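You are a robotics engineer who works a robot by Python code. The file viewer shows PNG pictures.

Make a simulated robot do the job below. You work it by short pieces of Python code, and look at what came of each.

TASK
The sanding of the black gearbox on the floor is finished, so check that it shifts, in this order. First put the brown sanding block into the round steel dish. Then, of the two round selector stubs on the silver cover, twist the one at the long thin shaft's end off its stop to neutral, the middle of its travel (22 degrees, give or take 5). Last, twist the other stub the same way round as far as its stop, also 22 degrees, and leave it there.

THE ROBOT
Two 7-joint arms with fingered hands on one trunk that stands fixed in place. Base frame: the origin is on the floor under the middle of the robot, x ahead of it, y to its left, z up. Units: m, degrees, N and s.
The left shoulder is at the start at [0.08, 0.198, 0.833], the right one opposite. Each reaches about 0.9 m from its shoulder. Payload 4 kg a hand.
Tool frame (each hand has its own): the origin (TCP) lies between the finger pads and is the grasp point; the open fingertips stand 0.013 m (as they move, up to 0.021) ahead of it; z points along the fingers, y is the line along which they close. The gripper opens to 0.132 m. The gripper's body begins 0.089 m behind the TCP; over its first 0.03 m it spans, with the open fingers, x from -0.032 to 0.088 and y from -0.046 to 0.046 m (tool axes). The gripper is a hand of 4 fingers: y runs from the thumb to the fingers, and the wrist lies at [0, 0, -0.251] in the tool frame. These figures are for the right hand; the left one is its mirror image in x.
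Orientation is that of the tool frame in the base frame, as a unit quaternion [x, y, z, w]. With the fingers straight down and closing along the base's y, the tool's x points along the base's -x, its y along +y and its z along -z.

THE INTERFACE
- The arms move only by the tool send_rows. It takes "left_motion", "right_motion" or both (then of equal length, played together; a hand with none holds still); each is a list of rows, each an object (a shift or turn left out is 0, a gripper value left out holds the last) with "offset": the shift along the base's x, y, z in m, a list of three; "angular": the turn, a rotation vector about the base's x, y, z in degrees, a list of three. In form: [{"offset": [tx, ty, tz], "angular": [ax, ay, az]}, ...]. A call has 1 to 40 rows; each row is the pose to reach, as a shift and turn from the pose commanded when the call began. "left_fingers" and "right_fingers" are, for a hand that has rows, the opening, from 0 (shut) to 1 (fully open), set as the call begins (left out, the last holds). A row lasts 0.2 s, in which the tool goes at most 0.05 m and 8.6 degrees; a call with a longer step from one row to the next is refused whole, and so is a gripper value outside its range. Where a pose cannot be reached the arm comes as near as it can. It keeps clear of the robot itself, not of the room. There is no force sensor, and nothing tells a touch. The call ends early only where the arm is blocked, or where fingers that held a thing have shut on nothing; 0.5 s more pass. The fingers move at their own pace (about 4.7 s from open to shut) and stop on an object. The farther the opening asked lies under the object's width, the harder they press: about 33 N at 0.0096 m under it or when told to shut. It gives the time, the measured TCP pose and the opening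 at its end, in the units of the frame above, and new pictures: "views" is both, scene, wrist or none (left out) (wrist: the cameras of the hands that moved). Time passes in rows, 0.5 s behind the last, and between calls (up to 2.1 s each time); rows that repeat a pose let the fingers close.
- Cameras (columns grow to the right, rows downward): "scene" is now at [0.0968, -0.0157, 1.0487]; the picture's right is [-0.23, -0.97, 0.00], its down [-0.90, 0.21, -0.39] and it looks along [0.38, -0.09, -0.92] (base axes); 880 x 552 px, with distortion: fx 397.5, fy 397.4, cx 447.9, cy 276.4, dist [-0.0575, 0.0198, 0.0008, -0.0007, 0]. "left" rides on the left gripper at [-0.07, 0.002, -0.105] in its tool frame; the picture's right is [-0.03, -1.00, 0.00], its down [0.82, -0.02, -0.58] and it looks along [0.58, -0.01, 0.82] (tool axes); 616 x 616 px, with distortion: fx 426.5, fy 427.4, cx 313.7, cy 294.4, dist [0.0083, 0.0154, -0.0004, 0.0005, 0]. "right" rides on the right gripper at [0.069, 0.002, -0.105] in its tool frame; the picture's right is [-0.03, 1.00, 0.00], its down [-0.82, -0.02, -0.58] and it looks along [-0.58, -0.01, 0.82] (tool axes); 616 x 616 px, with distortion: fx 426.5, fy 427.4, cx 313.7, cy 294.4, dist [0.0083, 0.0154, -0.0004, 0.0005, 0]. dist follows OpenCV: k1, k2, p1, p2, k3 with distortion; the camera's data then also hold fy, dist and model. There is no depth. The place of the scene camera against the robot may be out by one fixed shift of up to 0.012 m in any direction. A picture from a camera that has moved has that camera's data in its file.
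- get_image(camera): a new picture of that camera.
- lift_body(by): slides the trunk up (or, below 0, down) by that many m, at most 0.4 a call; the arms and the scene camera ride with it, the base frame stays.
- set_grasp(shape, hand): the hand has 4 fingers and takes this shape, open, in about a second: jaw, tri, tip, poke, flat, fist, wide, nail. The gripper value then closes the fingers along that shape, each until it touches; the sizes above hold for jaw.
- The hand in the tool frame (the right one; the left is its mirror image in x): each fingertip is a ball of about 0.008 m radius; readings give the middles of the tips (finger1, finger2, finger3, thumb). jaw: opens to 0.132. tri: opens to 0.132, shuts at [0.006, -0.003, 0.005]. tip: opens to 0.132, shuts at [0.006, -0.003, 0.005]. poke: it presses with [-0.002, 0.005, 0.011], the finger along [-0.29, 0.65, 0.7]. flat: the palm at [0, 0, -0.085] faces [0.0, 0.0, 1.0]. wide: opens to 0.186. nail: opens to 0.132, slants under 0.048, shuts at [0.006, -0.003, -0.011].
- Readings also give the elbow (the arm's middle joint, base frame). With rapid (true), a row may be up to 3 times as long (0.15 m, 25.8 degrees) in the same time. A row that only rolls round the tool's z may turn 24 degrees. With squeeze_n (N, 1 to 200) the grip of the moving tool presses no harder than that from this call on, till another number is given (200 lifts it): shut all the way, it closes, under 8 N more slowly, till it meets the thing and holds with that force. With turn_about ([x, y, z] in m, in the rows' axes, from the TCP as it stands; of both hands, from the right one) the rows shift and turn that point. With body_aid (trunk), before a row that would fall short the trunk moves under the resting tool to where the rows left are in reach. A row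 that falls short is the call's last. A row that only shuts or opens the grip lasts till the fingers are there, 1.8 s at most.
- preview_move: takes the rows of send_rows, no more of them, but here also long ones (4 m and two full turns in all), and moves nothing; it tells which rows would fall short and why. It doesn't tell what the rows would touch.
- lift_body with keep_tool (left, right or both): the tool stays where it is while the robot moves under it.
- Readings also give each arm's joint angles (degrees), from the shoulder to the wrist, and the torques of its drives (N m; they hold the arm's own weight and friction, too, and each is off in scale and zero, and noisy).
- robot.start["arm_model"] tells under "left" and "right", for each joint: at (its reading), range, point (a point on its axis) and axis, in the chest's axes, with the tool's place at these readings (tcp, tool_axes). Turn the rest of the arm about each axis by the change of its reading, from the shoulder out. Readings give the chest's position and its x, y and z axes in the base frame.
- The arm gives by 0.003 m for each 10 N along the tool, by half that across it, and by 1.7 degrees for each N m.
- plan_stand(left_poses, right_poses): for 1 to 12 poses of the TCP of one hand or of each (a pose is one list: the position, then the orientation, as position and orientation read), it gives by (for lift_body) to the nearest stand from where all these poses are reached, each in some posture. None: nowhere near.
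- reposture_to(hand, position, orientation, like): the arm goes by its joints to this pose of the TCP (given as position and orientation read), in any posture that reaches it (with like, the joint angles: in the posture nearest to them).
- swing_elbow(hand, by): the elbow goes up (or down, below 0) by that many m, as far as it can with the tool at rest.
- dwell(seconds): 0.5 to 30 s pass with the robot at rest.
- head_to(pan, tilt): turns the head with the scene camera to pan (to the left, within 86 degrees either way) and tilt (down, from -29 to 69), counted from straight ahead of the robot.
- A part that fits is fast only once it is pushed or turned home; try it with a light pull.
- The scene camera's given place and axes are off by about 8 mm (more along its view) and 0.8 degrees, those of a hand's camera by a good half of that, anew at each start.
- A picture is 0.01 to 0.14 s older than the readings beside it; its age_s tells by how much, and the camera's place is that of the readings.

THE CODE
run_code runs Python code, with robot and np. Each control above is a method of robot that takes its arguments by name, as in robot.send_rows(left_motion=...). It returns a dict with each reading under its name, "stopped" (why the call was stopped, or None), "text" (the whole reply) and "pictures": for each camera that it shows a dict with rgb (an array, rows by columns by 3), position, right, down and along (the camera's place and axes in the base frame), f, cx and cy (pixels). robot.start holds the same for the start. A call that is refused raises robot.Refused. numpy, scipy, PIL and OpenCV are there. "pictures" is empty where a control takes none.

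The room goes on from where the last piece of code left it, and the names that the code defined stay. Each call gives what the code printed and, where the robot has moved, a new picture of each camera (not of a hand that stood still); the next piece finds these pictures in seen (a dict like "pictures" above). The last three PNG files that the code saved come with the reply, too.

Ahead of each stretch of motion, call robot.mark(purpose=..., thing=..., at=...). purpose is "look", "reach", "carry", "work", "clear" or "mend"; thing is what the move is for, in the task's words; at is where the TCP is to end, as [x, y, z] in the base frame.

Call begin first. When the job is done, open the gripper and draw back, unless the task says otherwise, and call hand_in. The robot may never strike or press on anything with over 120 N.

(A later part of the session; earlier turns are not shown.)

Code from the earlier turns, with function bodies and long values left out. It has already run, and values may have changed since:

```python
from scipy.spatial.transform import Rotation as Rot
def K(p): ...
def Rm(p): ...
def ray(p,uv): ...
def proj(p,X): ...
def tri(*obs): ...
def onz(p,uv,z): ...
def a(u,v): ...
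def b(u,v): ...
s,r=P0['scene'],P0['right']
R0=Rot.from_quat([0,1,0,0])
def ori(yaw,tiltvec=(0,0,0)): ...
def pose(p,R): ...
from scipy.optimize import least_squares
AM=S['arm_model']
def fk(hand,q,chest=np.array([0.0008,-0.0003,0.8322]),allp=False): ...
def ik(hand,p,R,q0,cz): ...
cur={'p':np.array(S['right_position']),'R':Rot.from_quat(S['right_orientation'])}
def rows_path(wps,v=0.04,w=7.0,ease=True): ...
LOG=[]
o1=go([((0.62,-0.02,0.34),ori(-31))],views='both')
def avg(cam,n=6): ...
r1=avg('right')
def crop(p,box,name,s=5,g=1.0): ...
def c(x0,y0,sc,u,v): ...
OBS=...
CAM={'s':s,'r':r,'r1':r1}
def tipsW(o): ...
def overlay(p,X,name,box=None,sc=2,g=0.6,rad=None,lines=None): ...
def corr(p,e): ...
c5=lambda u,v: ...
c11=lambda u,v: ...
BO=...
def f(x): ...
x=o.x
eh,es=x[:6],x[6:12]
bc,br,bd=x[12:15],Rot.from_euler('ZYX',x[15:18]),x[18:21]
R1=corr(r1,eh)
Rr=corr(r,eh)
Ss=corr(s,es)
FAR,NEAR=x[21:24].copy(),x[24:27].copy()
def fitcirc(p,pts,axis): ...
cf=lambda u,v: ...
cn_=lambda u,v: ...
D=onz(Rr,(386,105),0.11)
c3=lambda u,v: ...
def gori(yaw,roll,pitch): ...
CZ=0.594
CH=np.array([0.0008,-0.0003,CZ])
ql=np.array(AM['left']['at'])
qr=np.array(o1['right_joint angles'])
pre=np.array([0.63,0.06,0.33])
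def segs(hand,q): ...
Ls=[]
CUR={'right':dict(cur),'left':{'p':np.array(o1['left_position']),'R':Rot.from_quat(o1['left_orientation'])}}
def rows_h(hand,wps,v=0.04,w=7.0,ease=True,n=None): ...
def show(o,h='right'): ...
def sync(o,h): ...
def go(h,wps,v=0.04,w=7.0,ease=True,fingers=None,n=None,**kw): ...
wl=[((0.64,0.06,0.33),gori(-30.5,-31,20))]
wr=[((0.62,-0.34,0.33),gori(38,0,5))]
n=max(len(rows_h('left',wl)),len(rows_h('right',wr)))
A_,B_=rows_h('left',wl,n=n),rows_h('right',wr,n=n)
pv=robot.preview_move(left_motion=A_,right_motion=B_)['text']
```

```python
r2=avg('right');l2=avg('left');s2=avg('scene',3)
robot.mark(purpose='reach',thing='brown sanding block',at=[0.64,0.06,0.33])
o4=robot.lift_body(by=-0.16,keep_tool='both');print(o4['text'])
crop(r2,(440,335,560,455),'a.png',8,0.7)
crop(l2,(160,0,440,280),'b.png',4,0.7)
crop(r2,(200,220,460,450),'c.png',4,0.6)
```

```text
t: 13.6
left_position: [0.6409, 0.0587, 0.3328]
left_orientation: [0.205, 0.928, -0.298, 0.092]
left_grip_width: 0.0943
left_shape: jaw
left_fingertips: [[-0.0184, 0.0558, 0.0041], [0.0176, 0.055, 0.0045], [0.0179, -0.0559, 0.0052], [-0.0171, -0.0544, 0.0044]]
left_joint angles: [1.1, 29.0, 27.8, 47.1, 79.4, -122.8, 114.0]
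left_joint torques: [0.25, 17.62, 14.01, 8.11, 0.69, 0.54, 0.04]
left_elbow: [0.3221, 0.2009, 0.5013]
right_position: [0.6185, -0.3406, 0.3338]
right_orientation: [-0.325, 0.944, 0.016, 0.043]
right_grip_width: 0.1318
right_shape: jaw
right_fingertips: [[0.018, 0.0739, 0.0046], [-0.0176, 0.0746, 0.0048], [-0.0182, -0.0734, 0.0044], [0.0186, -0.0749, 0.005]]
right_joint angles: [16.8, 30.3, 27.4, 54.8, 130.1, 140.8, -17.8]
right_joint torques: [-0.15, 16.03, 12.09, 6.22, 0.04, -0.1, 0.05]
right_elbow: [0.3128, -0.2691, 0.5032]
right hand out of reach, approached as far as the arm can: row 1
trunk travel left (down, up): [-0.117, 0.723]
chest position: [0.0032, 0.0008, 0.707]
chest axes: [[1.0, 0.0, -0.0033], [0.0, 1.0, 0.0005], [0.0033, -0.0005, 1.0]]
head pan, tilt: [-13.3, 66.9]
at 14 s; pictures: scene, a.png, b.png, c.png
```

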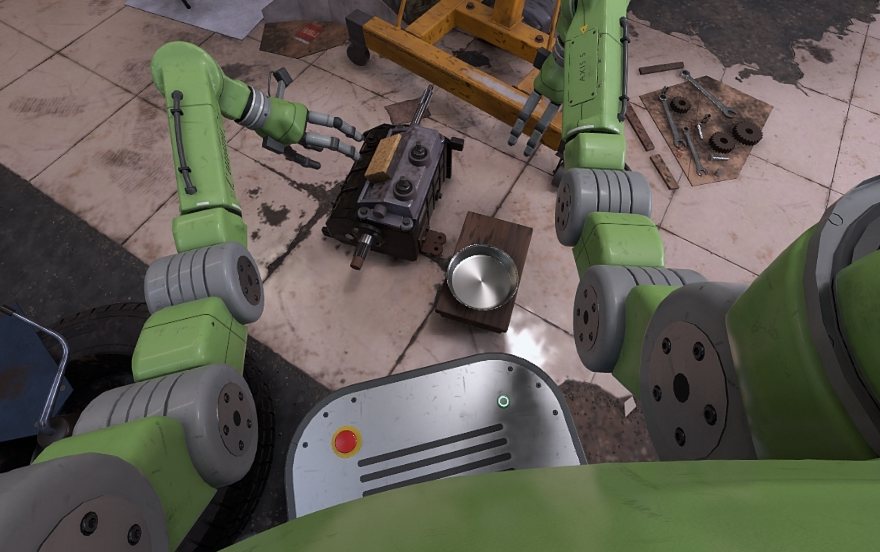

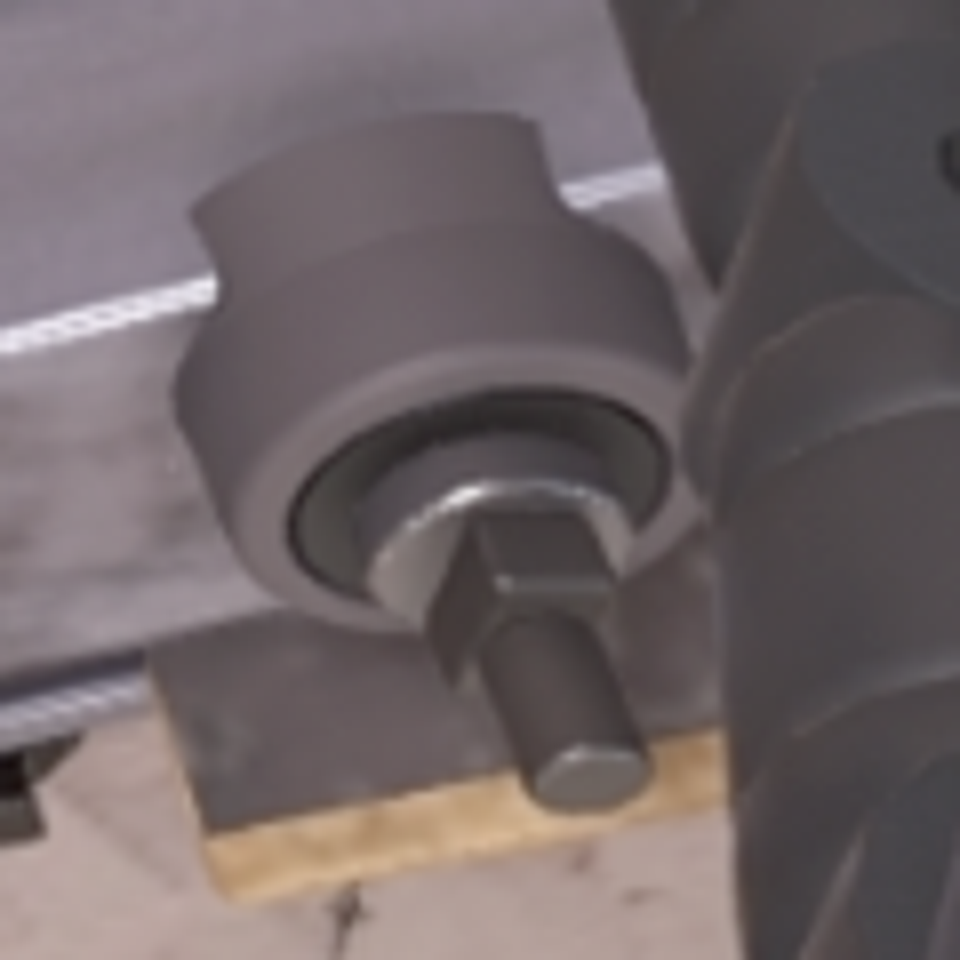

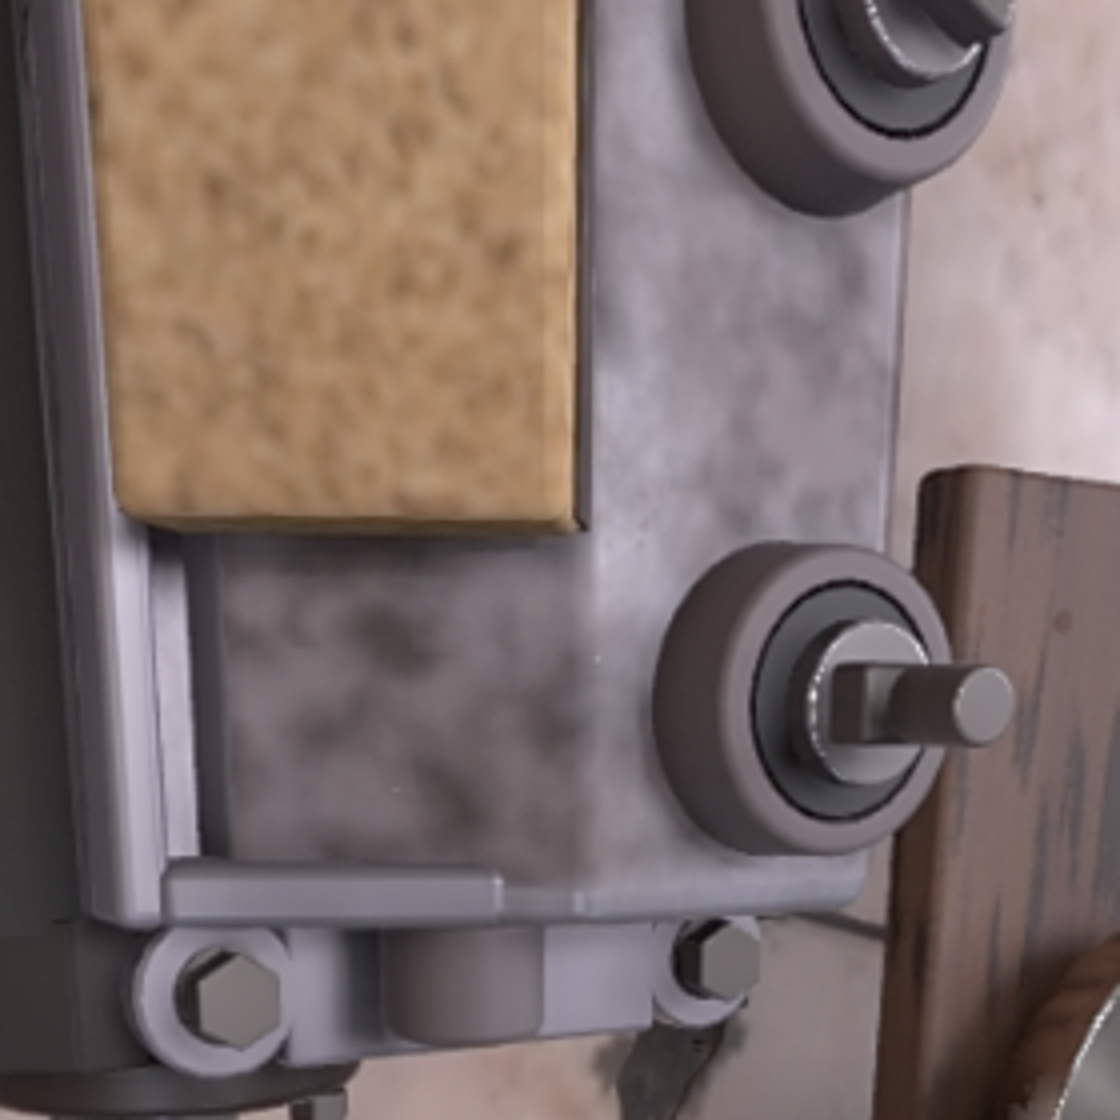

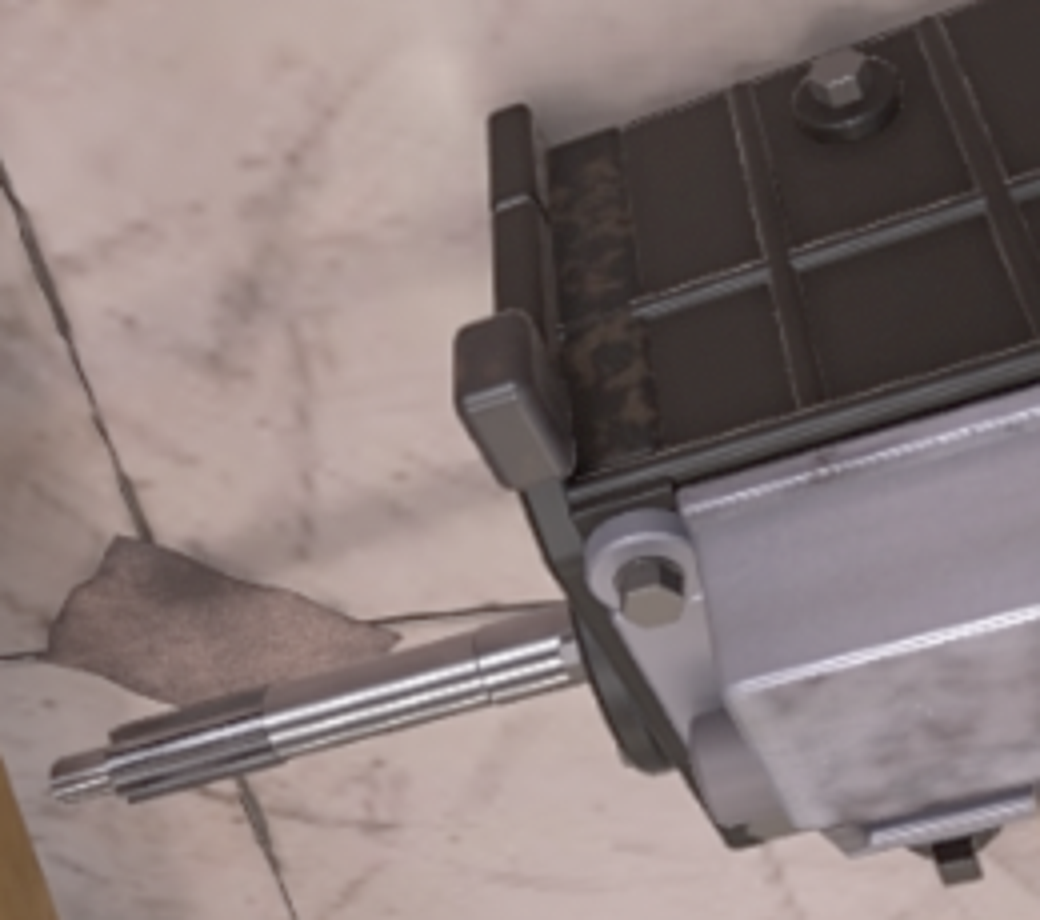

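```python
s3=avg('scene',3)
print('leg corner',tri((r2,(77,86)),(r,(150,356))),tri((r2,(30,113)),(r,(133,390))))
qr=np.array(o4['right_joint angles']);A=segs('right',qr)
ql=np.array(o4['left_joint angles'])
for yaw in (-45,-60,-75):
  for p in [(0.47,-0.06,0.29),(0.41,-0.15,0.20),(0.40,-0.16,0.13)]:
    o=ik('left',np.array(p),gori(yaw,4,20),ql,CZ);B=segs('left',o[0]);print(yaw,p,o,np.linalg.norm(A[:,None]-B[None],axis=2).min().round(3))
cl=lambda u,v:c(160,0,4,u,v);cr2=lambda u,v:c(440,335,8,u,v);cr4=lambda u,v:c(200,220,4,u,v)
CAM.update(r2=r2,l2=l2)
OBS['far']['r2']=cr2(592,781)
OBS['near']['l2']=cl(984,706)
OBS['boltR']['l2']=cl(730,961)
OBS['boltR']['r1']=c(0,0,2,437,137)
OBS['boltL']={'l2':cl(238,999),'r1':c(0,0,2,790,119),'s':(372.2,238.1)}
OBS['nail']={'l2':cl(1063,620),'r1':c(0,0,2,118,324),'r':c3(374,721)}
OBS['boltF']={'r2':cr4(652,606),'r':b(215,688)}
OBS['keyc']={'r2':cr2(612,581),'r1':cf(347,530)}
OBS['keyd']={'r2':cr2(497,582),'r1':cf(311,622)}
names=['far','near','boltR','boltL','nail','keyc','keyd']
BO2=BO+[((1,-1,1),'r2',cr2(228,910)),((1,-1,-1),'r2',cr2(143,655)),((-1,-1,-1),'l2',cl(592,531)),((-1,1,1),'l2',cl(116,518)),((-1,-1,1),'l2',cl(565,520))]
def BA(names,BO,extra=None):
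    def f(x):
        E={'r':x[:6],'s':x[6:12],'l':x[12:18]};C={k:corr(p,E[k[0]]) for k,p in CAM.items()}
        res=[x[:3]/0.003,x[3:6]/0.005,x[6:9]/0.009,x[9:12]/0.01,x[12:15]/0.003,x[15:18]/0.005]
        bc,br,bd=x[18:21],Rot.from_euler('ZYX',x[21:24]),x[24:27]
        for sg,cn,uv in BO: res.append((proj(C[cn],bc+br.apply(np.array(sg)*bd/2))[0]-uv)/1.5)
        for i,n in enumerate(names):
            for cn,uv in OBS[n].items(): res.append((proj(C[cn],x[27+3*i:30+3*i])[0]-uv)/0.8)
        if extra: res.append(extra(x,C))
        return np.concatenate(res)
    x0=np.r_[np.zeros(18),0.71,-0.03,0.21,np.radians([-31,0,-35]),0.11,0.06,0.03,np.concatenate([tri(*[(CAM[k],uv) for k,uv in OBS[n].items()])[0] for n in names])]
    o=least_squares(f,x0,x_scale=0.01);x=o.x;sd=np.sqrt(np.diag(np.linalg.inv(o.jac.T@o.jac)))
    print('cost',o.cost,len(o.fun)-len(x));print(x[:18].reshape(3,6));print(sd[:18].reshape(3,6))
    print('block',x[18:21],sd[18:21],np.degrees(x[21:24]),x[24:27])
    for i,n in enumerate(names): print(n,x[27+3*i:30+3*i],sd[27+3*i:30+3*i])
    print(o.fun.round(1));return x
x=BA(names,BO2)
```

```text
leg corner (array([ 0.722 , -0.4692,  0.105 ]), [0.0008, 0.0008]) (array([ 0.7232, -0.4718,  0.1647]), [0.0009, 0.0009])
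-45 (0.47, -0.06, 0.29) (array([ -33.2,   -6.5,   55.5,   83.7,   60.1, -147.4,  137.4]), np.float64(0.0), np.float64(0.0)) 0.255
-45 (0.41, -0.15, 0.2) (array([ -49.2,   -3.1,   37.1,   87.3,   39.8, -127. ,  136.6]), np.float64(0.0), np.float64(0.0)) 0.161
-45 (0.4, -0.16, 0.13) (array([ -51.2,   -3.3,   29.7,   84.2,   30.2, -110.9,  130.4]), np.float64(0.0), np.float64(0.0)) 0.159
-60 (0.47, -0.06, 0.29) (array([ -29.9,   -5.5,   54.9,   83.1,   68.3, -149.1,  124.2]), np.float64(0.0), np.float64(0.0)) 0.26
-60 (0.41, -0.15, 0.2) (array([ -45.9,   -2.9,   35.9,   88.7,   46.1, -126.7,  120.5]), np.float64(0.0), np.float64(0.0)) 0.175
-60 (0.4, -0.16, 0.13) (array([ -47.9,   -3.5,   28.8,   85.5,   36.1, -110.2,  113. ]), np.float64(0.0), np.float64(0.0)) 0.178
-75 (0.47, -0.06, 0.29) (array([ -26.9,   -4. ,   55.5,   79.9,   77.1, -152.2,  112.2]), np.float64(0.0), np.float64(0.0)) 0.263
-75 (0.41, -0.15, 0.2) (array([ -42.6,   -1.5,   34.8,   88.3,   53.6, -128.5,  105.8]), np.float64(0.0), np.float64(0.0)) 0.187
-75 (0.4, -0.16, 0.13) (array([ -44.7,   -2.3,   27.9,   85.2,   43.1, -111.7,   96.7]), np.float64(0.0), np.float64(0.0)) 0.193
cost 14.46770109966635 50
[[-0.0012 -0.0064 -0.0002 -0.0035  0.0024  0.0022]
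 [ 0.0051 -0.0031  0.0073  0.0022  0.0103  0.0036]
 [ 0.0059  0.0012 -0.0013 -0.0039  0.0049  0.0042]]
[[0.0009 0.002  0.002  0.0031 0.0026 0.003 ]
 [0.0064 0.0065 0.0072 0.0066 0.0066 0.0074]
 [0.0019 0.0017 0.0021 0.0038 0.004  0.004 ]]
block [ 0.7105 -0.0324  0.2014] [0.0011 0.0012 0.003 ] [-29.829   -0.1762 -35.5093] [0.1082 0.0616 0.0278]
far [ 0.6892 -0.1056  0.2554] [0.001  0.001  0.0026]
near [ 0.6078 -0.0553  0.2548] [0.0015 0.0011 0.0025]
boltR [ 0.5584 -0.0452  0.1734] [0.0017 0.0014 0.0028]
boltL [0.6077 0.04   0.1721] [0.0016 0.0016 0.0034]
nail [ 0.5432 -0.2083  0.1087] [0.0018 0.0015 0.003 ]
keyc [ 0.6793 -0.107   0.2406] [0.001  0.0011 0.0027]
keyd [ 0.6855 -0.1154  0.2404] [0.001  0.0011 0.0027]
[-0.4 -2.1 -0.1 -0.7  0.5  0.4  0.6 -0.3  0.8  0.2  1.   0.4  2.   0.4
 -0.4 -0.8  1.   0.8 -0.9  0.9  0.1 -0.7 -0.1  0.2  0.1 -0.4  1.2 -0.4
 -0.5  0.2  0.1  0.6 -0.6 -0.2 -0.3  0.2 -0.1  0.3  0.3  0.   0.5  0.3
  0.7  0.6  0.   0.2  0.   0.  -1.   0.9 -0.  -0.6  0.7 -0.3  0.3  0.3
  0.9  1.  -0.3 -0.2 -0.4 -0.5 -0.6  0.4 -0.3  0.1  0.1 -0.   0.2  0.
 -0.1 -0.7 -0.1 -0.2  0.2 -0.3  0.3 -0.3 -0.1  0.  -0.  -0.1  0.4 -0.6
  0.3  0.6  0.4  0.1 -0.4  0.  -0.1  0.1 -0.1 -0.1  0.1 -0.1  0.1  0.1]
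at 14 s; pictures: none, as the robot has not moved
```

```python
EH,ES,EL=x[:6],x[6:12],x[12:18];bc,br,bd=x[18:21],Rot.from_euler('ZYX',x[21:24]),x[24:27]
RG=gori(-30,-32,20);G=bc+br.apply([-0.012,0,0.007]);zt=RG.apply([0,0,1])
PRE=G-0.07*zt
robot.mark(purpose='reach',thing='brown sanding block',at=PRE.tolist())
o5=robot.lift_body(by=-0.114,keep_tool='left');print(o5['text'])
sync(o5,'left');sync(o5,'right')
if o5['chest position'][2]<0.61:
    pv=robot.preview_move(left_motion=rows_h('left',[(PRE,RG),(G,RG)]))['text'];print(pv)
    if pv.startswith('every row is in reach'):
        o6=go('left',[(PRE,RG)],v=0.03)
```

```text
t: 16.6
left_position: [0.6398, 0.0595, 0.3332]
left_orientation: [0.205, 0.928, -0.297, 0.093]
left_grip_width: 0.0943
left_shape: jaw
left_fingertips: [[-0.0184, 0.0558, 0.0041], [0.0176, 0.055, 0.0045], [0.0179, -0.0559, 0.0052], [-0.0171, -0.0544, 0.0044]]
left_joint angles: [1.1, 31.0, 39.2, 46.2, 92.5, -139.7, 133.0]
left_joint torques: [0.16, 17.11, 14.05, 7.48, 0.52, 0.69, 0.01]
left_elbow: [0.3361, 0.205, 0.4352]
right_position: [0.6169, -0.3409, 0.2208]
right_orientation: [-0.325, 0.944, 0.015, 0.043]
right_grip_width: 0.1318
right_shape: jaw
right_fingertips: [[0.018, 0.0739, 0.0046], [-0.0176, 0.0746, 0.0048], [-0.0182, -0.0734, 0.0044], [0.0186, -0.0749, 0.005]]
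right_joint angles: [16.8, 32.2, 21.4, 59.1, 129.9, 140.9, -17.9]
right_joint torques: [0.11, 16.58, 11.83, 6.17, -0.02, -0.08, 0.0]
right_elbow: [0.3157, -0.2684, 0.3878]
trunk travel left (down, up): [-0.003, 0.837]
chest position: [0.0022, 0.0, 0.6015]
chest axes: [[1.0, 0.0, -0.0034], [0.0, 1.0, 0.0005], [0.0034, -0.0005, 1.0]]
head pan, tilt: [-13.3, 66.9]
every row is in reach
left fingertips at the last pose, as now bent (base frame): [[0.743, 0.009, 0.178], [0.71, 0.02, 0.168], [0.663, -0.061, 0.227], [0.696, -0.072, 0.237]]
stopped None
t 18.2
left_position [0.6983, 0.019, 0.2626]
left_orientation [0.2, 0.926, -0.306, 0.091]
left_grip_width 0.0943
left_fingertips [[-0.0184, 0.0558, 0.0041], [0.0176, 0.055, 0.0045], [0.0179, -0.0559, 0.0052], [-0.0171, -0.0544, 0.0044]]
left_joint angles [-2.5, 52.0, 12.4, 33.9, 73.9, -112.8, 108.5]
left_joint torques [0.45, 20.16, 14.97, 8.1, 0.62, 0.5, 0.08]
chest position [0.0018, -0.0011, 0.6007]
err [-0.0005 -0.0003 -0.0003] [-0.0789 -0.0397 -0.153 ]
at 18 s; pictures: scene, right, left
```

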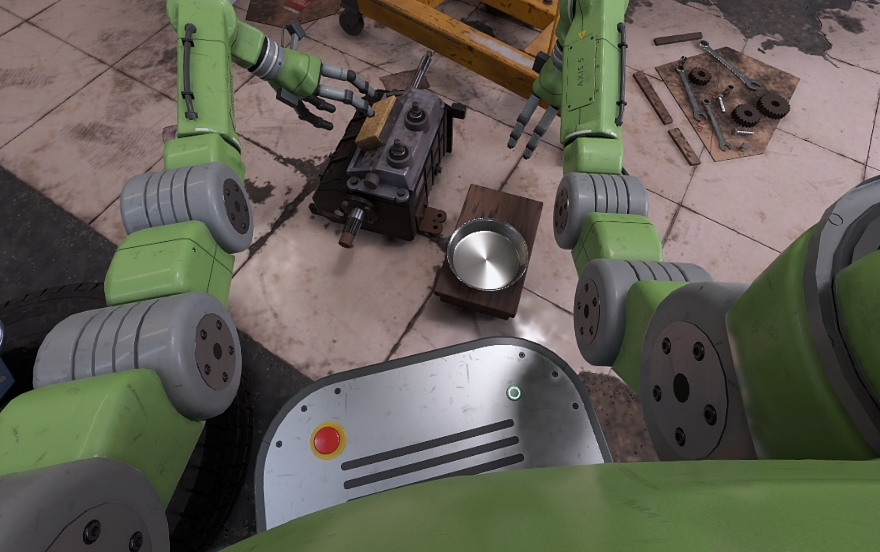

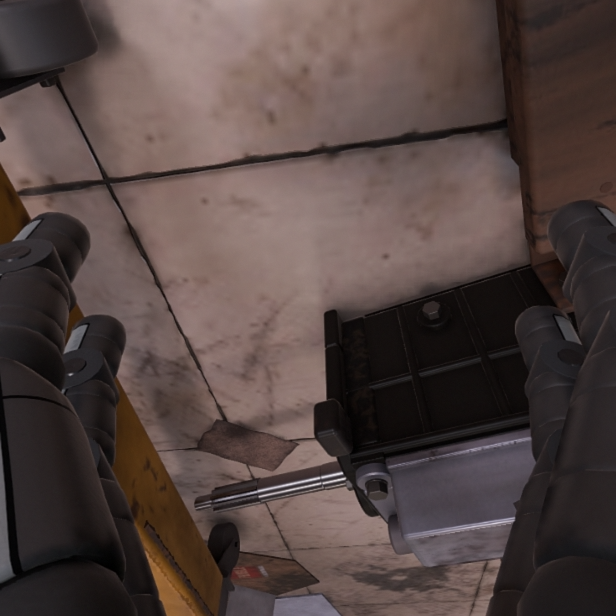

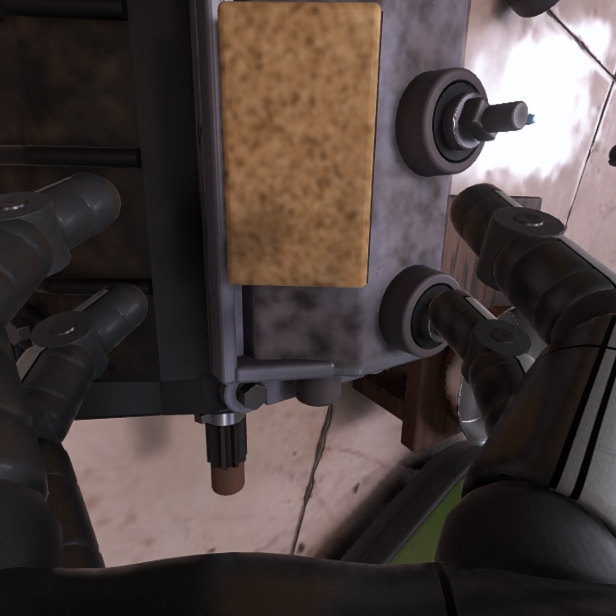

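```python
l3=avg('left');r3=avg('right');s4=avg('scene',4)
crop(l3,(390,55,550,185),'a.png',6,0.7)
CAM.update(l3=l3)
OBS['far']['l3']=(521,115);OBS['boltL']['l3']=(254.5,398)
BO3=BO2+[((1,1,1),'l3',(218.5,2)),((1,-1,1),'l3',(382,2)),((-1,-1,1),'l3',(366,288)),((-1,1,1),'l3',(228,285))]
x=BA(names,BO3)
EH,ES,EL=x[:6],x[6:12],x[12:18];bc,br,bd=x[18:21],Rot.from_euler('ZYX',x[21:24]),x[24:27]
FAR,NEAR=x[27:30].copy(),x[30:33].copy()
G=bc+br.apply([-0.012,0,0.007])
print('far in tool',RG.inv().apply(FAR-G),RG.inv().apply(FAR-[0,0,0.031]-G),'near',RG.inv().apply(NEAR-G))
for yy in (0.049,0.038):
    T=G+RG.apply([[sx*0.018,sy*yy,0.005] for sx in(-1,1) for sy in (-1,1)]);print(br.inv().apply(T-bc))
# rim edges as lines along the gearbox
def linept(obs,dirv,x0):
    A=[];b_=[]
    for p,uv in obs:
        o,d=ray(p,uv);n=np.cross(d,dirv);n/=np.linalg.norm(n);A.append(n);b_.append(n@o)
    A.append(dirv);b_.append(dirv@x0);return np.linalg.lstsq(np.array(A),np.array(b_),rcond=None)[0]
dv=np.array([np.cos(np.radians(-31)),np.sin(np.radians(-31)),0])
for uv1,uv2 in [((425,130),cl(120,750)),((415,130),cl(155,750))]:
    print('rim',br.inv().apply(linept([(corr(r1,EH),uv1),(corr(l2,EL),uv2)],dv,G)-bc))
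crop(l3,(180,240,340,420),'b.png',5,0.6)
crop(s4,(430,190,550,320),'c.png',8,0.8)
```

```text
cost 18.202214447656726 62
[[-0.001  -0.0055 -0.0006 -0.0043  0.0019  0.0027]
 [ 0.0048 -0.0037  0.0079  0.0029  0.0102  0.0051]
 [ 0.0061  0.0015 -0.0002 -0.0013  0.0071  0.0047]]
[[0.0009 0.0017 0.0019 0.0029 0.0025 0.003 ]
 [0.0064 0.0065 0.0071 0.0066 0.0066 0.0074]
 [0.0017 0.0012 0.0018 0.0034 0.0036 0.0031]]
block [ 0.7106 -0.0327  0.2033] [0.0009 0.0011 0.0023] [-29.9539  -0.1044 -35.3861] [0.1082 0.0607 0.0275]
far [ 0.6896 -0.1057  0.2568] [0.0009 0.001  0.0022]
near [ 0.6082 -0.0553  0.256 ] [0.0011 0.0011 0.0023]
boltR [ 0.559  -0.0454  0.1749] [0.0013 0.0013 0.0025]
boltL [0.608  0.0397 0.1757] [0.0012 0.0014 0.0024]
nail [ 0.5439 -0.2083  0.1102] [0.0014 0.0014 0.0027]
keyc [ 0.6796 -0.107   0.242 ] [0.0009 0.0011 0.0023]
keyd [ 0.6859 -0.1154  0.2418] [0.0009 0.001  0.0023]
[-0.3 -1.8 -0.2 -0.9  0.4  0.5  0.5 -0.4  0.9  0.3  1.   0.5  2.   0.5
 -0.1 -0.3  1.4  0.9 -0.9  0.8 -0.3 -0.6 -0.3  0.2 -0.4 -0.1  1.4 -0.5
 -0.8  0.2  0.1  0.5 -0.6 -0.1 -0.2  0.2 -0.1  0.3  0.5  0.1  0.4  0.4
  0.7  0.6  0.1  0.1  0.1  0.  -1.1  0.6  0.3 -1.2  0.8 -0.8 -0.8 -0.3
 -0.   0.4  0.1  0.9  0.1  0.2  0.2  0.2  1.   0.9 -0.3  0.1 -0.7 -0.4
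 -0.1  0.3 -0.6  0.5  0.  -0.2  0.2 -0.4  0.5 -0.5 -0.  -0.7 -0.  -0.1
  0.1 -0.3  0.1 -0.2  0.6  0.9  0.4 -0.   0.3 -0.9 -0.3 -0.8  0.1  0.6
  0.3  0.2 -0.3  0.1 -0.1  0.1 -0.1 -0.1  0.1 -0.1  0.1  0.1]
far in tool [-0.0283 -0.0912  0.011 ] [-0.0193 -0.0748  0.0357] near [ 0.0613 -0.0883 -0.0225]
[[ 0.0066 -0.049   0.0055]
 [ 0.0066  0.0488  0.0113]
 [-0.0272 -0.0483 -0.0067]
 [-0.0272  0.0495 -0.0009]]
[[ 0.0066 -0.038   0.0062]
 [ 0.0066  0.0379  0.0107]
 [-0.0272 -0.0373 -0.0061]
 [-0.0272  0.0386 -0.0016]]
rim [-0.0116  0.0355  0.0004]
rim [-0.0117  0.0317 -0.0038]
at 18 s; pictures: a.png, b.png, c.png
```

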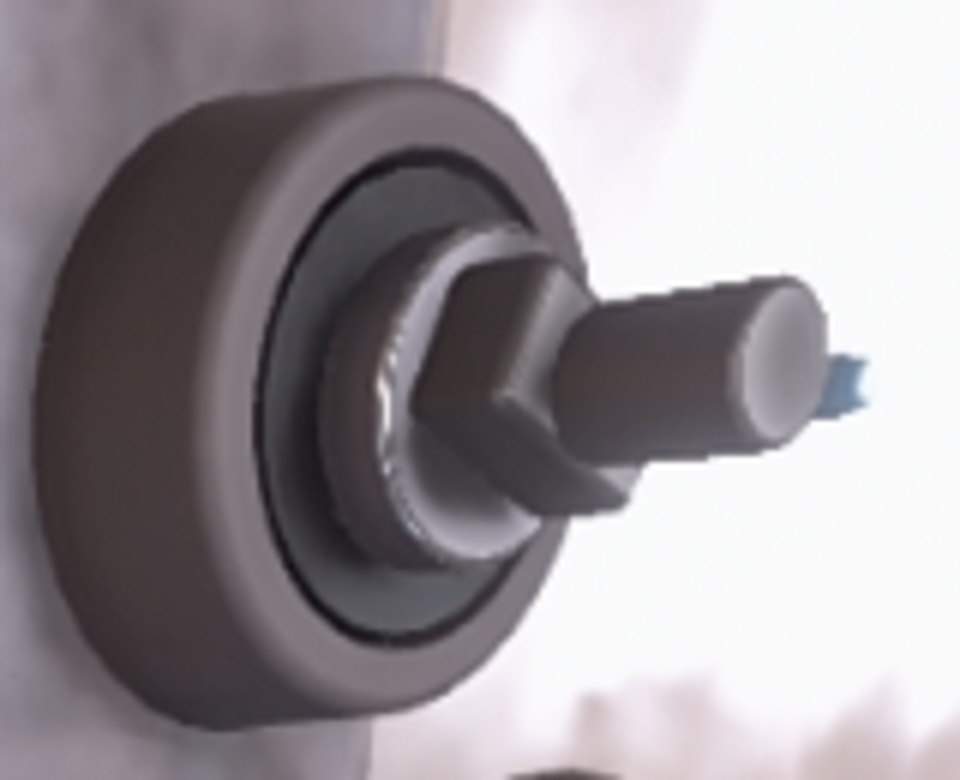

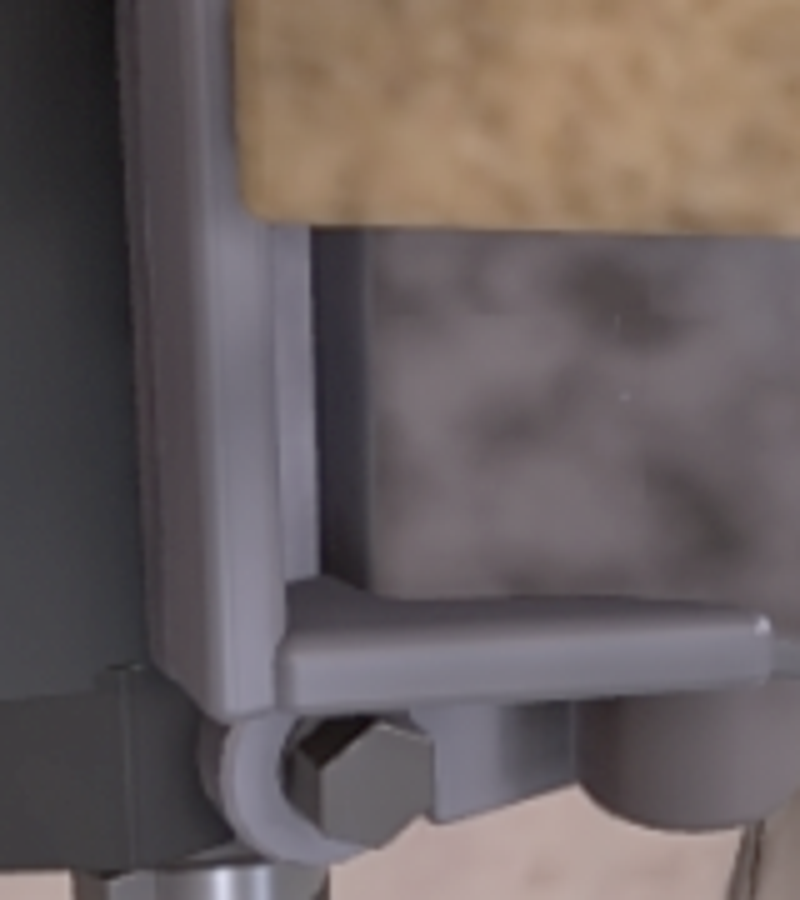

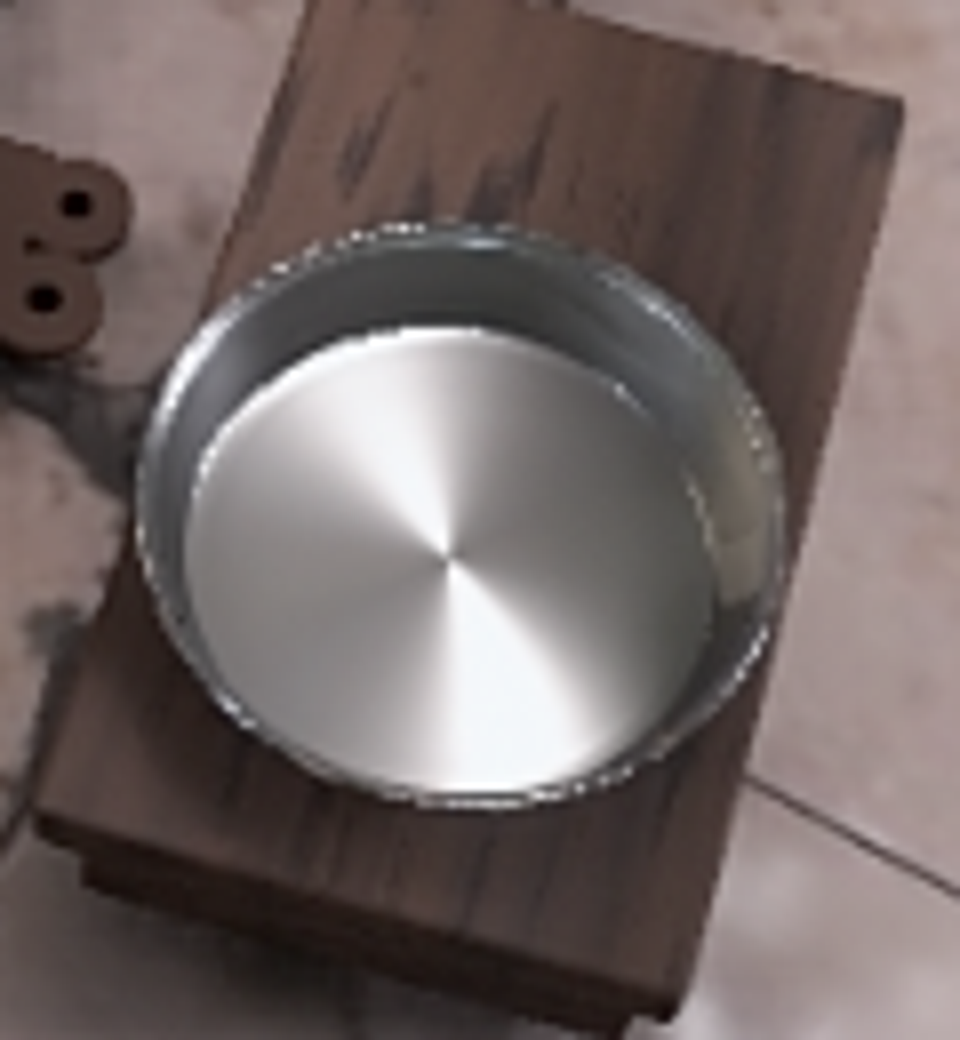

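```python
def grasp_for(roll,pit,al,n0=0.0095):
    R=gori(-30,-roll,pit)
    tip=bc+br.apply([al-0.018,0.0385,n0])
    return tip-R.apply([0.018,0.039,0.005]),R
for roll,pit,al in [(27,11,-0.025),(27,12,-0.025),(27,13,-0.025),(27,14,-0.025),(27,15,-0.025),(25,12,-0.025)]:
    g,R=grasp_for(roll,pit,al)
    pv=robot.preview_move(left_motion=rows_h('left',[(g-0.035*R.apply([0,0,1]),R),(g,R)],v=0.015))['text']
    print(roll,pit,al,g,ik('left',g,R,np.array(o6['left_joint angles']),0.6007),pv[:300])
    print(br.inv().apply(g+R.apply([[sx*0.018,sy*0.039,0.005] for sx in(-1,1) for sy in (-1,1)])-bc), R.inv().apply(FAR-g), R.inv().apply(FAR-[0,0,0.031]-g))
```

```text
27 11 -0.025 [ 0.6908 -0.0145  0.2139] (array([ -8.3,  75. , -12.1,  18.8,  59.1, -97.9,  96.7]), np.float64(4.2), np.float64(0.6)) left hand would fall short: row 4, 5, 6 (row 4: the arm is stretched; short by 0.005 m and 0.0 degrees; no clear posture reaches the last pose from here; it does with the tool turned by [5.0, -13.0, 7.0] degrees about the base axes; with body_aid the robot looks for a place from which the rows are i
[[-0.0076 -0.0397  0.0049]
 [-0.0076  0.0375  0.0162]
 [-0.043  -0.0387 -0.0019]
 [-0.043   0.0385  0.0095]] [-0.0442 -0.0904  0.0064] [-0.039  -0.0763  0.0335]
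27 12 -0.025 [ 0.6907 -0.0143  0.2141] (array([ -8.2,  74.9, -12.1,  18.8,  59.2, -97.1,  96.1]), np.float64(1.8), np.float64(0.3)) left hand would fall short: row 6 (row 6: the arm is stretched; short by 0.006 m and 0.0 degrees; no clear posture reaches the last pose from here; it does with the tool turned by [5.0, -12.0, 7.0] degrees about the base axes; with body_aid the robot looks for a place from which the rows are in reac
[[-0.0078 -0.0397  0.0055]
 [-0.0078  0.0374  0.0168]
 [-0.043  -0.0387 -0.0019]
 [-0.043   0.0385  0.0095]] [-0.0442 -0.0904  0.0075] [-0.0384 -0.0763  0.0345]
27 13 -0.025 [ 0.6906 -0.0141  0.2144] (array([ -8. ,  69.8,  -6.8,  21.1,  60.3, -99.1,  98. ]), np.float64(0.0), np.float64(0.0)) every row is in reach
left fingertips at the last pose, as now bent (base frame): [[0.732, 0.019, 0.187], [0.699, 0.033, 0.181], [0.65, -0.053, 0.231], [0.683, -0.066, 0.238]]
[[-0.0079 -0.0398  0.0061]
 [-0.0079  0.0373  0.0174]
 [-0.043  -0.0387 -0.0019]
 [-0.043   0.0385  0.0095]] [-0.0441 -0.0904  0.0086] [-0.0379 -0.0763  0.0355]
27 14 -0.025 [ 0.6906 -0.0139  0.2146] (array([  -7.9,   63.5,   -0.9,   24.8,   61.7, -101.8,  100.7]), np.float64(0.0), np.float64(0.0)) every row is in reach
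left fingertips at the last pose, as now bent (base frame): [[0.732, 0.02, 0.188], [0.699, 0.033, 0.181], [0.65, -0.053, 0.231], [0.683, -0.066, 0.239]]
[[-0.008  -0.0399  0.0067]
 [-0.0081  0.0372  0.018 ]
 [-0.043  -0.0387 -0.0019]
 [-0.043   0.0385  0.0095]] [-0.0441 -0.0904  0.0097] [-0.0374 -0.0763  0.0365]
27 15 -0.025 [ 0.6905 -0.0137  0.2149] (array([  -7.8,   59.7,    2.3,   27.5,   62.6, -103.1,  102.2]), np.float64(0.0), np.float64(0.0)) every row is in reach
left fingertips at the last pose, as now bent (base frame): [[0.732, 0.02, 0.189], [0.699, 0.033, 0.181], [0.65, -0.053, 0.231], [0.683, -0.066, 0.239]]
[[-0.0082 -0.04    0.0073]
 [-0.0082  0.0372  0.0186]
 [-0.043  -0.0387 -0.0019]
 [-0.043   0.0385  0.0095]] [-0.044  -0.0904  0.0108] [-0.0368 -0.0763  0.0374]
25 12 -0.025 [ 0.6903 -0.0151  0.213 ] (array([ -8.9,  70.7,  -7.4,  20.8,  58. , -98.8,  98.5]), np.float64(0.0), np.float64(0.0)) every row is in reach
left fingertips at the last pose, as now bent (base frame): [[0.732, 0.019, 0.188], [0.7, 0.033, 0.181], [0.649, -0.054, 0.228], [0.682, -0.068, 0.235]]
[[-0.0078 -0.0396  0.0027]
 [-0.0078  0.0372  0.0168]
 [-0.043  -0.0382 -0.0046]
 [-0.043   0.0385  0.0095]] [-0.0451 -0.09    0.0031] [-0.0393 -0.0769  0.0306]
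at 18 s; pictures: scene
```

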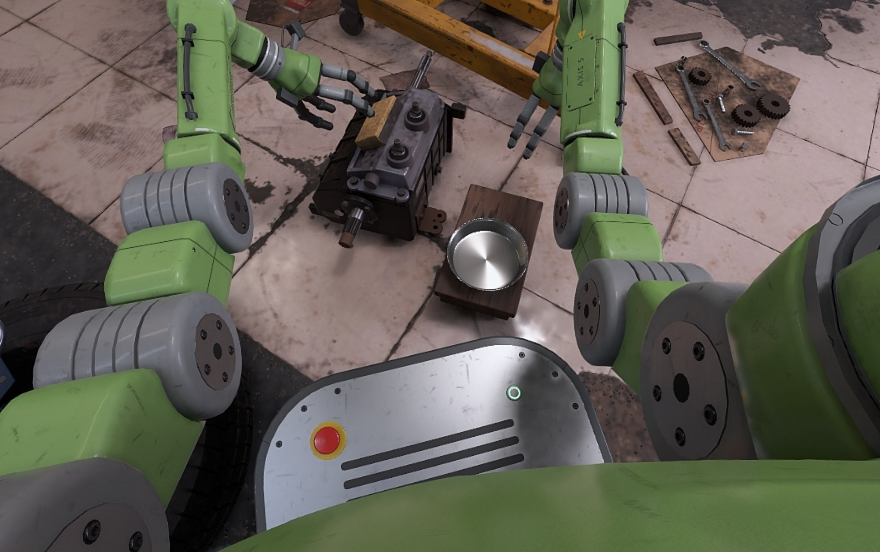

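```python
G,RG=grasp_for(26,13,-0.024,0.009);zt=RG.apply([0,0,1])
robot.mark(purpose='reach',thing='brown sanding block',at=G.tolist())
o7=go('left',[(G-0.035*zt,RG),(G,RG,0.01)],v=0.015,fingers=0.63)
def tipsB(o,h): return np.array(o[h+'_position'])+Rot.from_quat(o[h+'_orientation']).apply(o[h+'_fingertips'])
print(br.inv().apply(tipsB(o7,'left')-bc))
l4=avg('left',3);s5=avg('scene',4)
crop(s5,(310,70,450,200),'a.png',7,0.7)
```

```text
stopped None
t 20.1
left_position [0.6921, -0.0157, 0.2122]
left_orientation [0.226, 0.941, -0.245, 0.049]
left_grip_width 0.0814
left_fingertips [[-0.018, 0.049, 0.0046], [0.0187, 0.0485, 0.0051], [0.0174, -0.0498, 0.0048], [-0.0179, -0.0493, 0.0053]]
left_joint angles [-8.4, 65.7, -2.2, 23.1, 60.3, -101.1, 100.2]
left_joint torques [0.34, 21.06, 14.38, 7.73, 0.58, 0.29, 0.09]
chest position [0.0018, -0.0012, 0.6007]
err [ 0.001  -0.0004 -0.0012] [-0.0883 -0.0231 -0.0166]
[[-0.0059  0.0478  0.018 ]
 [-0.0416  0.0487  0.0093]
 [-0.0404 -0.0484 -0.0061]
 [-0.0059 -0.0491  0.0013]]
at 20 s; pictures: scene, left, a.png
```

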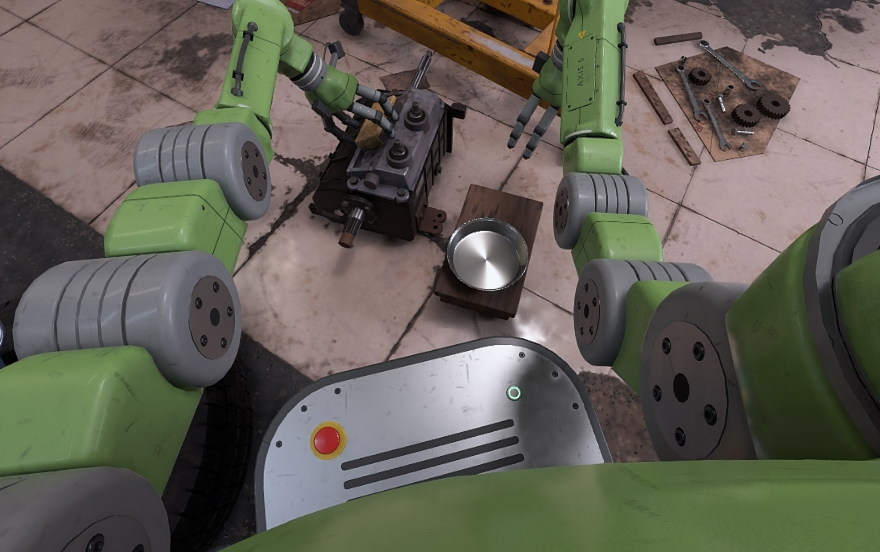

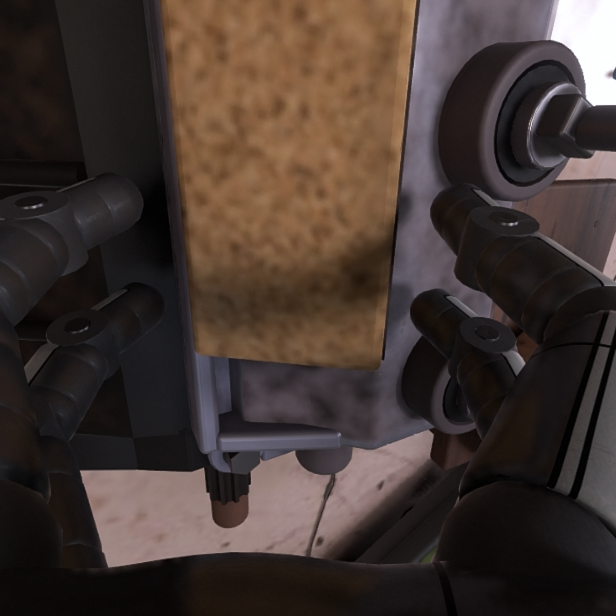

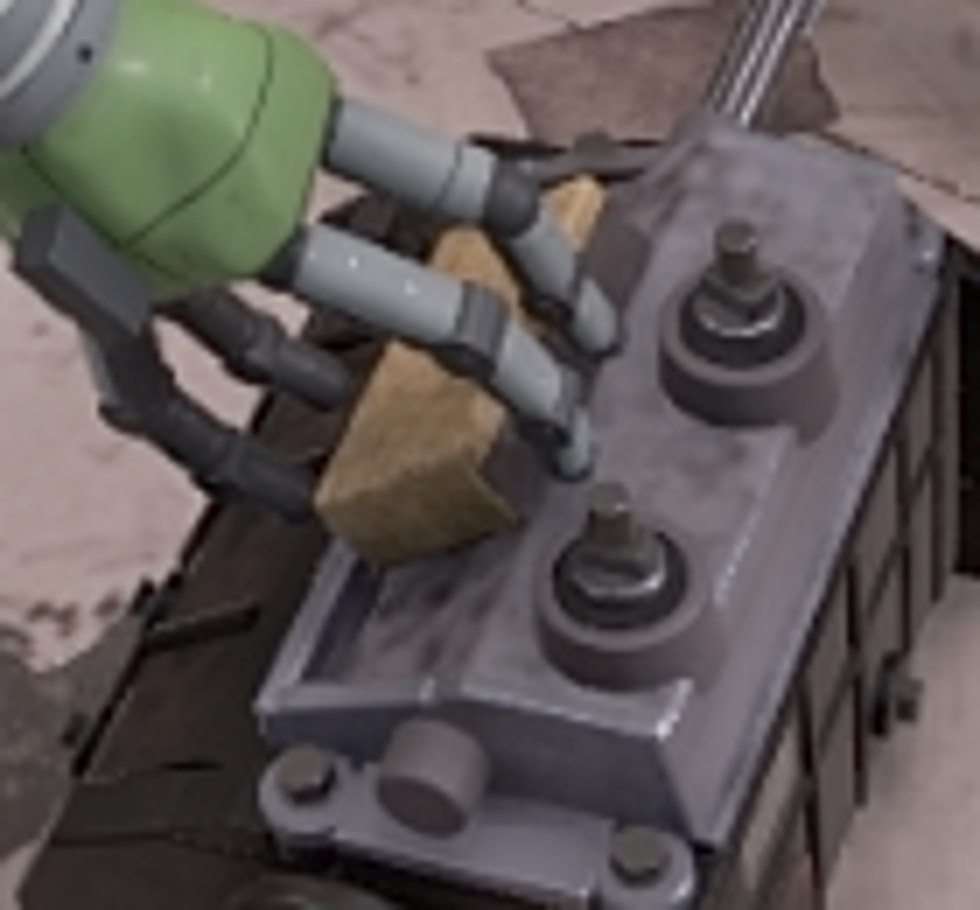

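```python
Z={'offset':[0,0,0],'angular':[0,0,0]}
o8=robot.send_rows(left_motion=[Z],left_fingers=0.0,squeeze_n=15);show(o8,'left')
print(br.inv().apply(tipsB(o8,'left')-bc))
s5=avg('scene',4)
crop(s5,(310,70,450,200),'a.png',7,0.7)
```

```text
stopped None
t 21.8
left_position [0.6925, -0.0158, 0.2122]
left_orientation [0.226, 0.941, -0.245, 0.049]
left_grip_width 0.057
left_fingertips [[-0.0181, 0.037, 0.0044], [0.0176, 0.0364, 0.0044], [0.0176, -0.0375, 0.0055], [-0.0187, -0.0366, 0.005]]
left_joint angles [-8.4, 66.3, -2.7, 22.7, 60.1, -100.7, 99.9]
left_joint torques [-0.01, 21.64, 13.85, 7.31, 0.53, 0.22, 0.07]
chest position [0.0018, -0.0012, 0.6007]
[[-0.0055  0.036   0.0163]
 [-0.0402  0.0367  0.0083]
 [-0.0401 -0.036  -0.0047]
 [-0.0048 -0.0366  0.0039]]
at 22 s; pictures: scene, left, a.png
```

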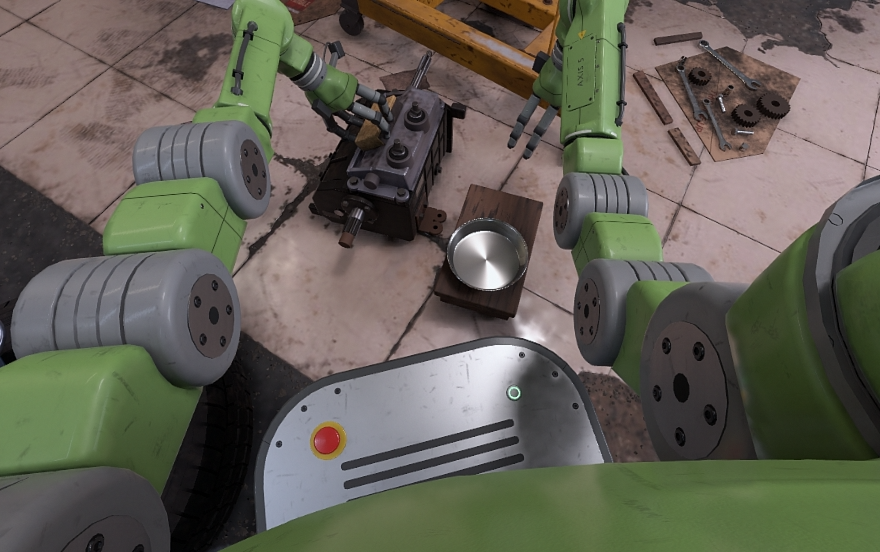

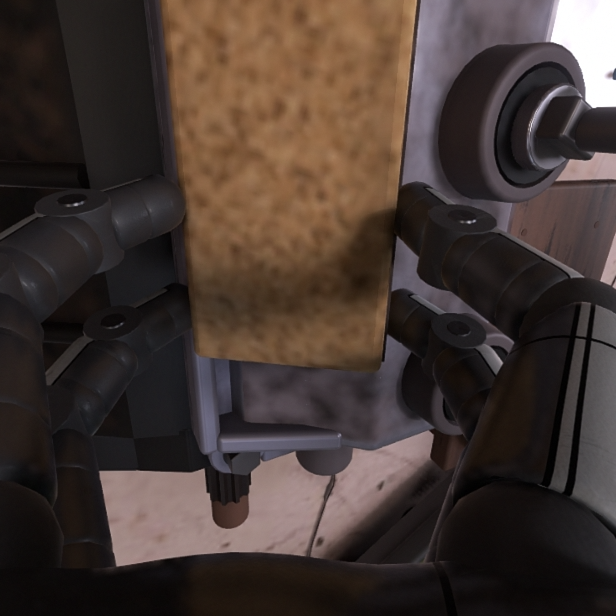

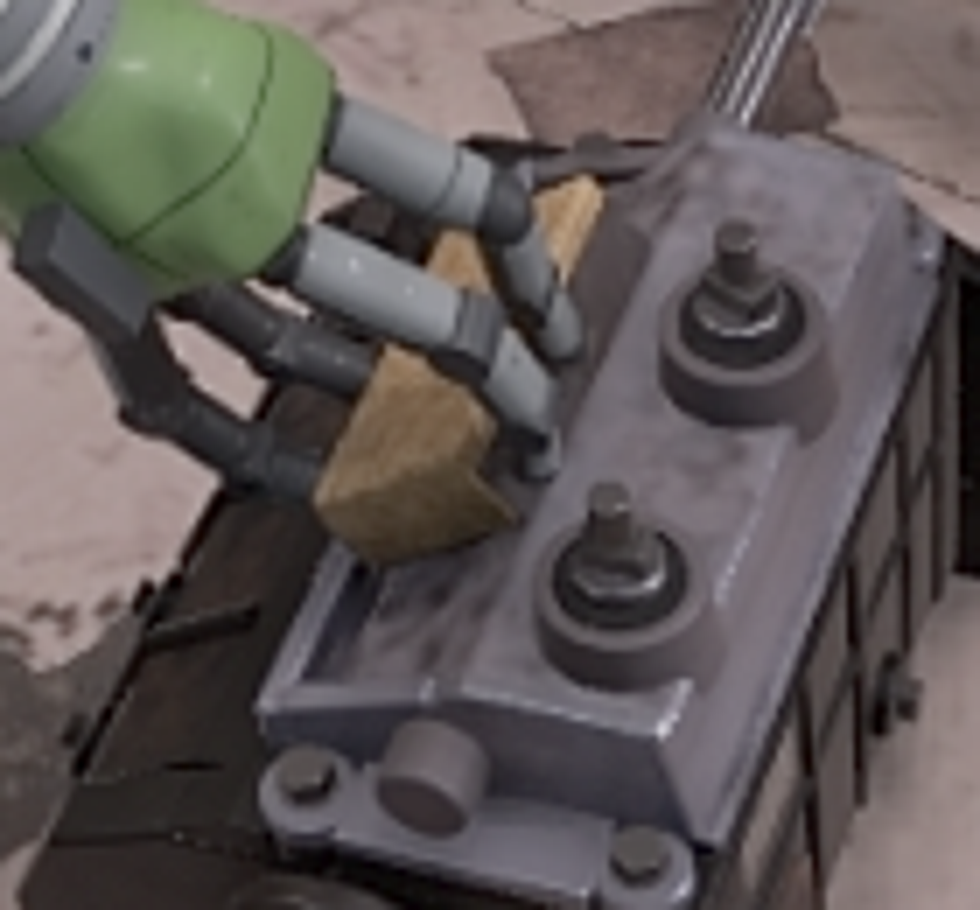

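```python
Rh=Rot.from_quat(o8['left_orientation']);ph=np.array(o8['left_position'])
bT=Rh.inv().apply(bc-ph);bR=Rh.inv()*br
UP=G+[-0.008,0.006,0.04]
robot.mark(purpose='carry',thing='brown sanding block',at=[0.40,-0.15,0.14])
o9=go('left',[(UP,RG)],v=0.012)
s5=avg('scene',4)
crop(s5,(310,50,450,180),'a.png',7,0.7)
print('dish',tri((corr(r,EH),(386,105)),(corr(s4,ES),c(430,190,8,449,562))),onz(corr(r,EH),(386,105),0.112),onz(corr(s4,ES),c(430,190,8,449,562),0.112))
print('nail in s4',proj(corr(s4,ES),[0.5439,-0.2083,0.1102]),c(430,190,8,418,76))
```

```text
stopped None
t 23.2
left_position [0.6826, -0.0097, 0.2521]
left_orientation [0.226, 0.942, -0.244, 0.049]
left_grip_width 0.0567
left_fingertips [[-0.0181, 0.037, 0.0044], [0.0176, 0.0364, 0.0044], [0.0184, -0.0371, 0.0045], [-0.0187, -0.0366, 0.005]]
left_joint angles [-8.0, 54.1, 13.2, 30.1, 66.7, -114.4, 111.6]
left_joint torques [0.23, 21.38, 14.71, 7.71, 0.63, 0.51, 0.01]
chest position [0.0018, -0.0012, 0.6007]
err [-0.0005 -0.0004 -0.0013] [ 0.0476 -0.0434  0.0149]
dish (array([ 0.4022, -0.1748,  0.1273]), [0.0006, 0.0006]) [ 0.406  -0.1721  0.112 ] [ 0.4083 -0.1784  0.112 ]
nail in s4 [[481.3955 200.337 ]] (481.75, 199.0)
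at 23 s; pictures: scene, left, a.png
```

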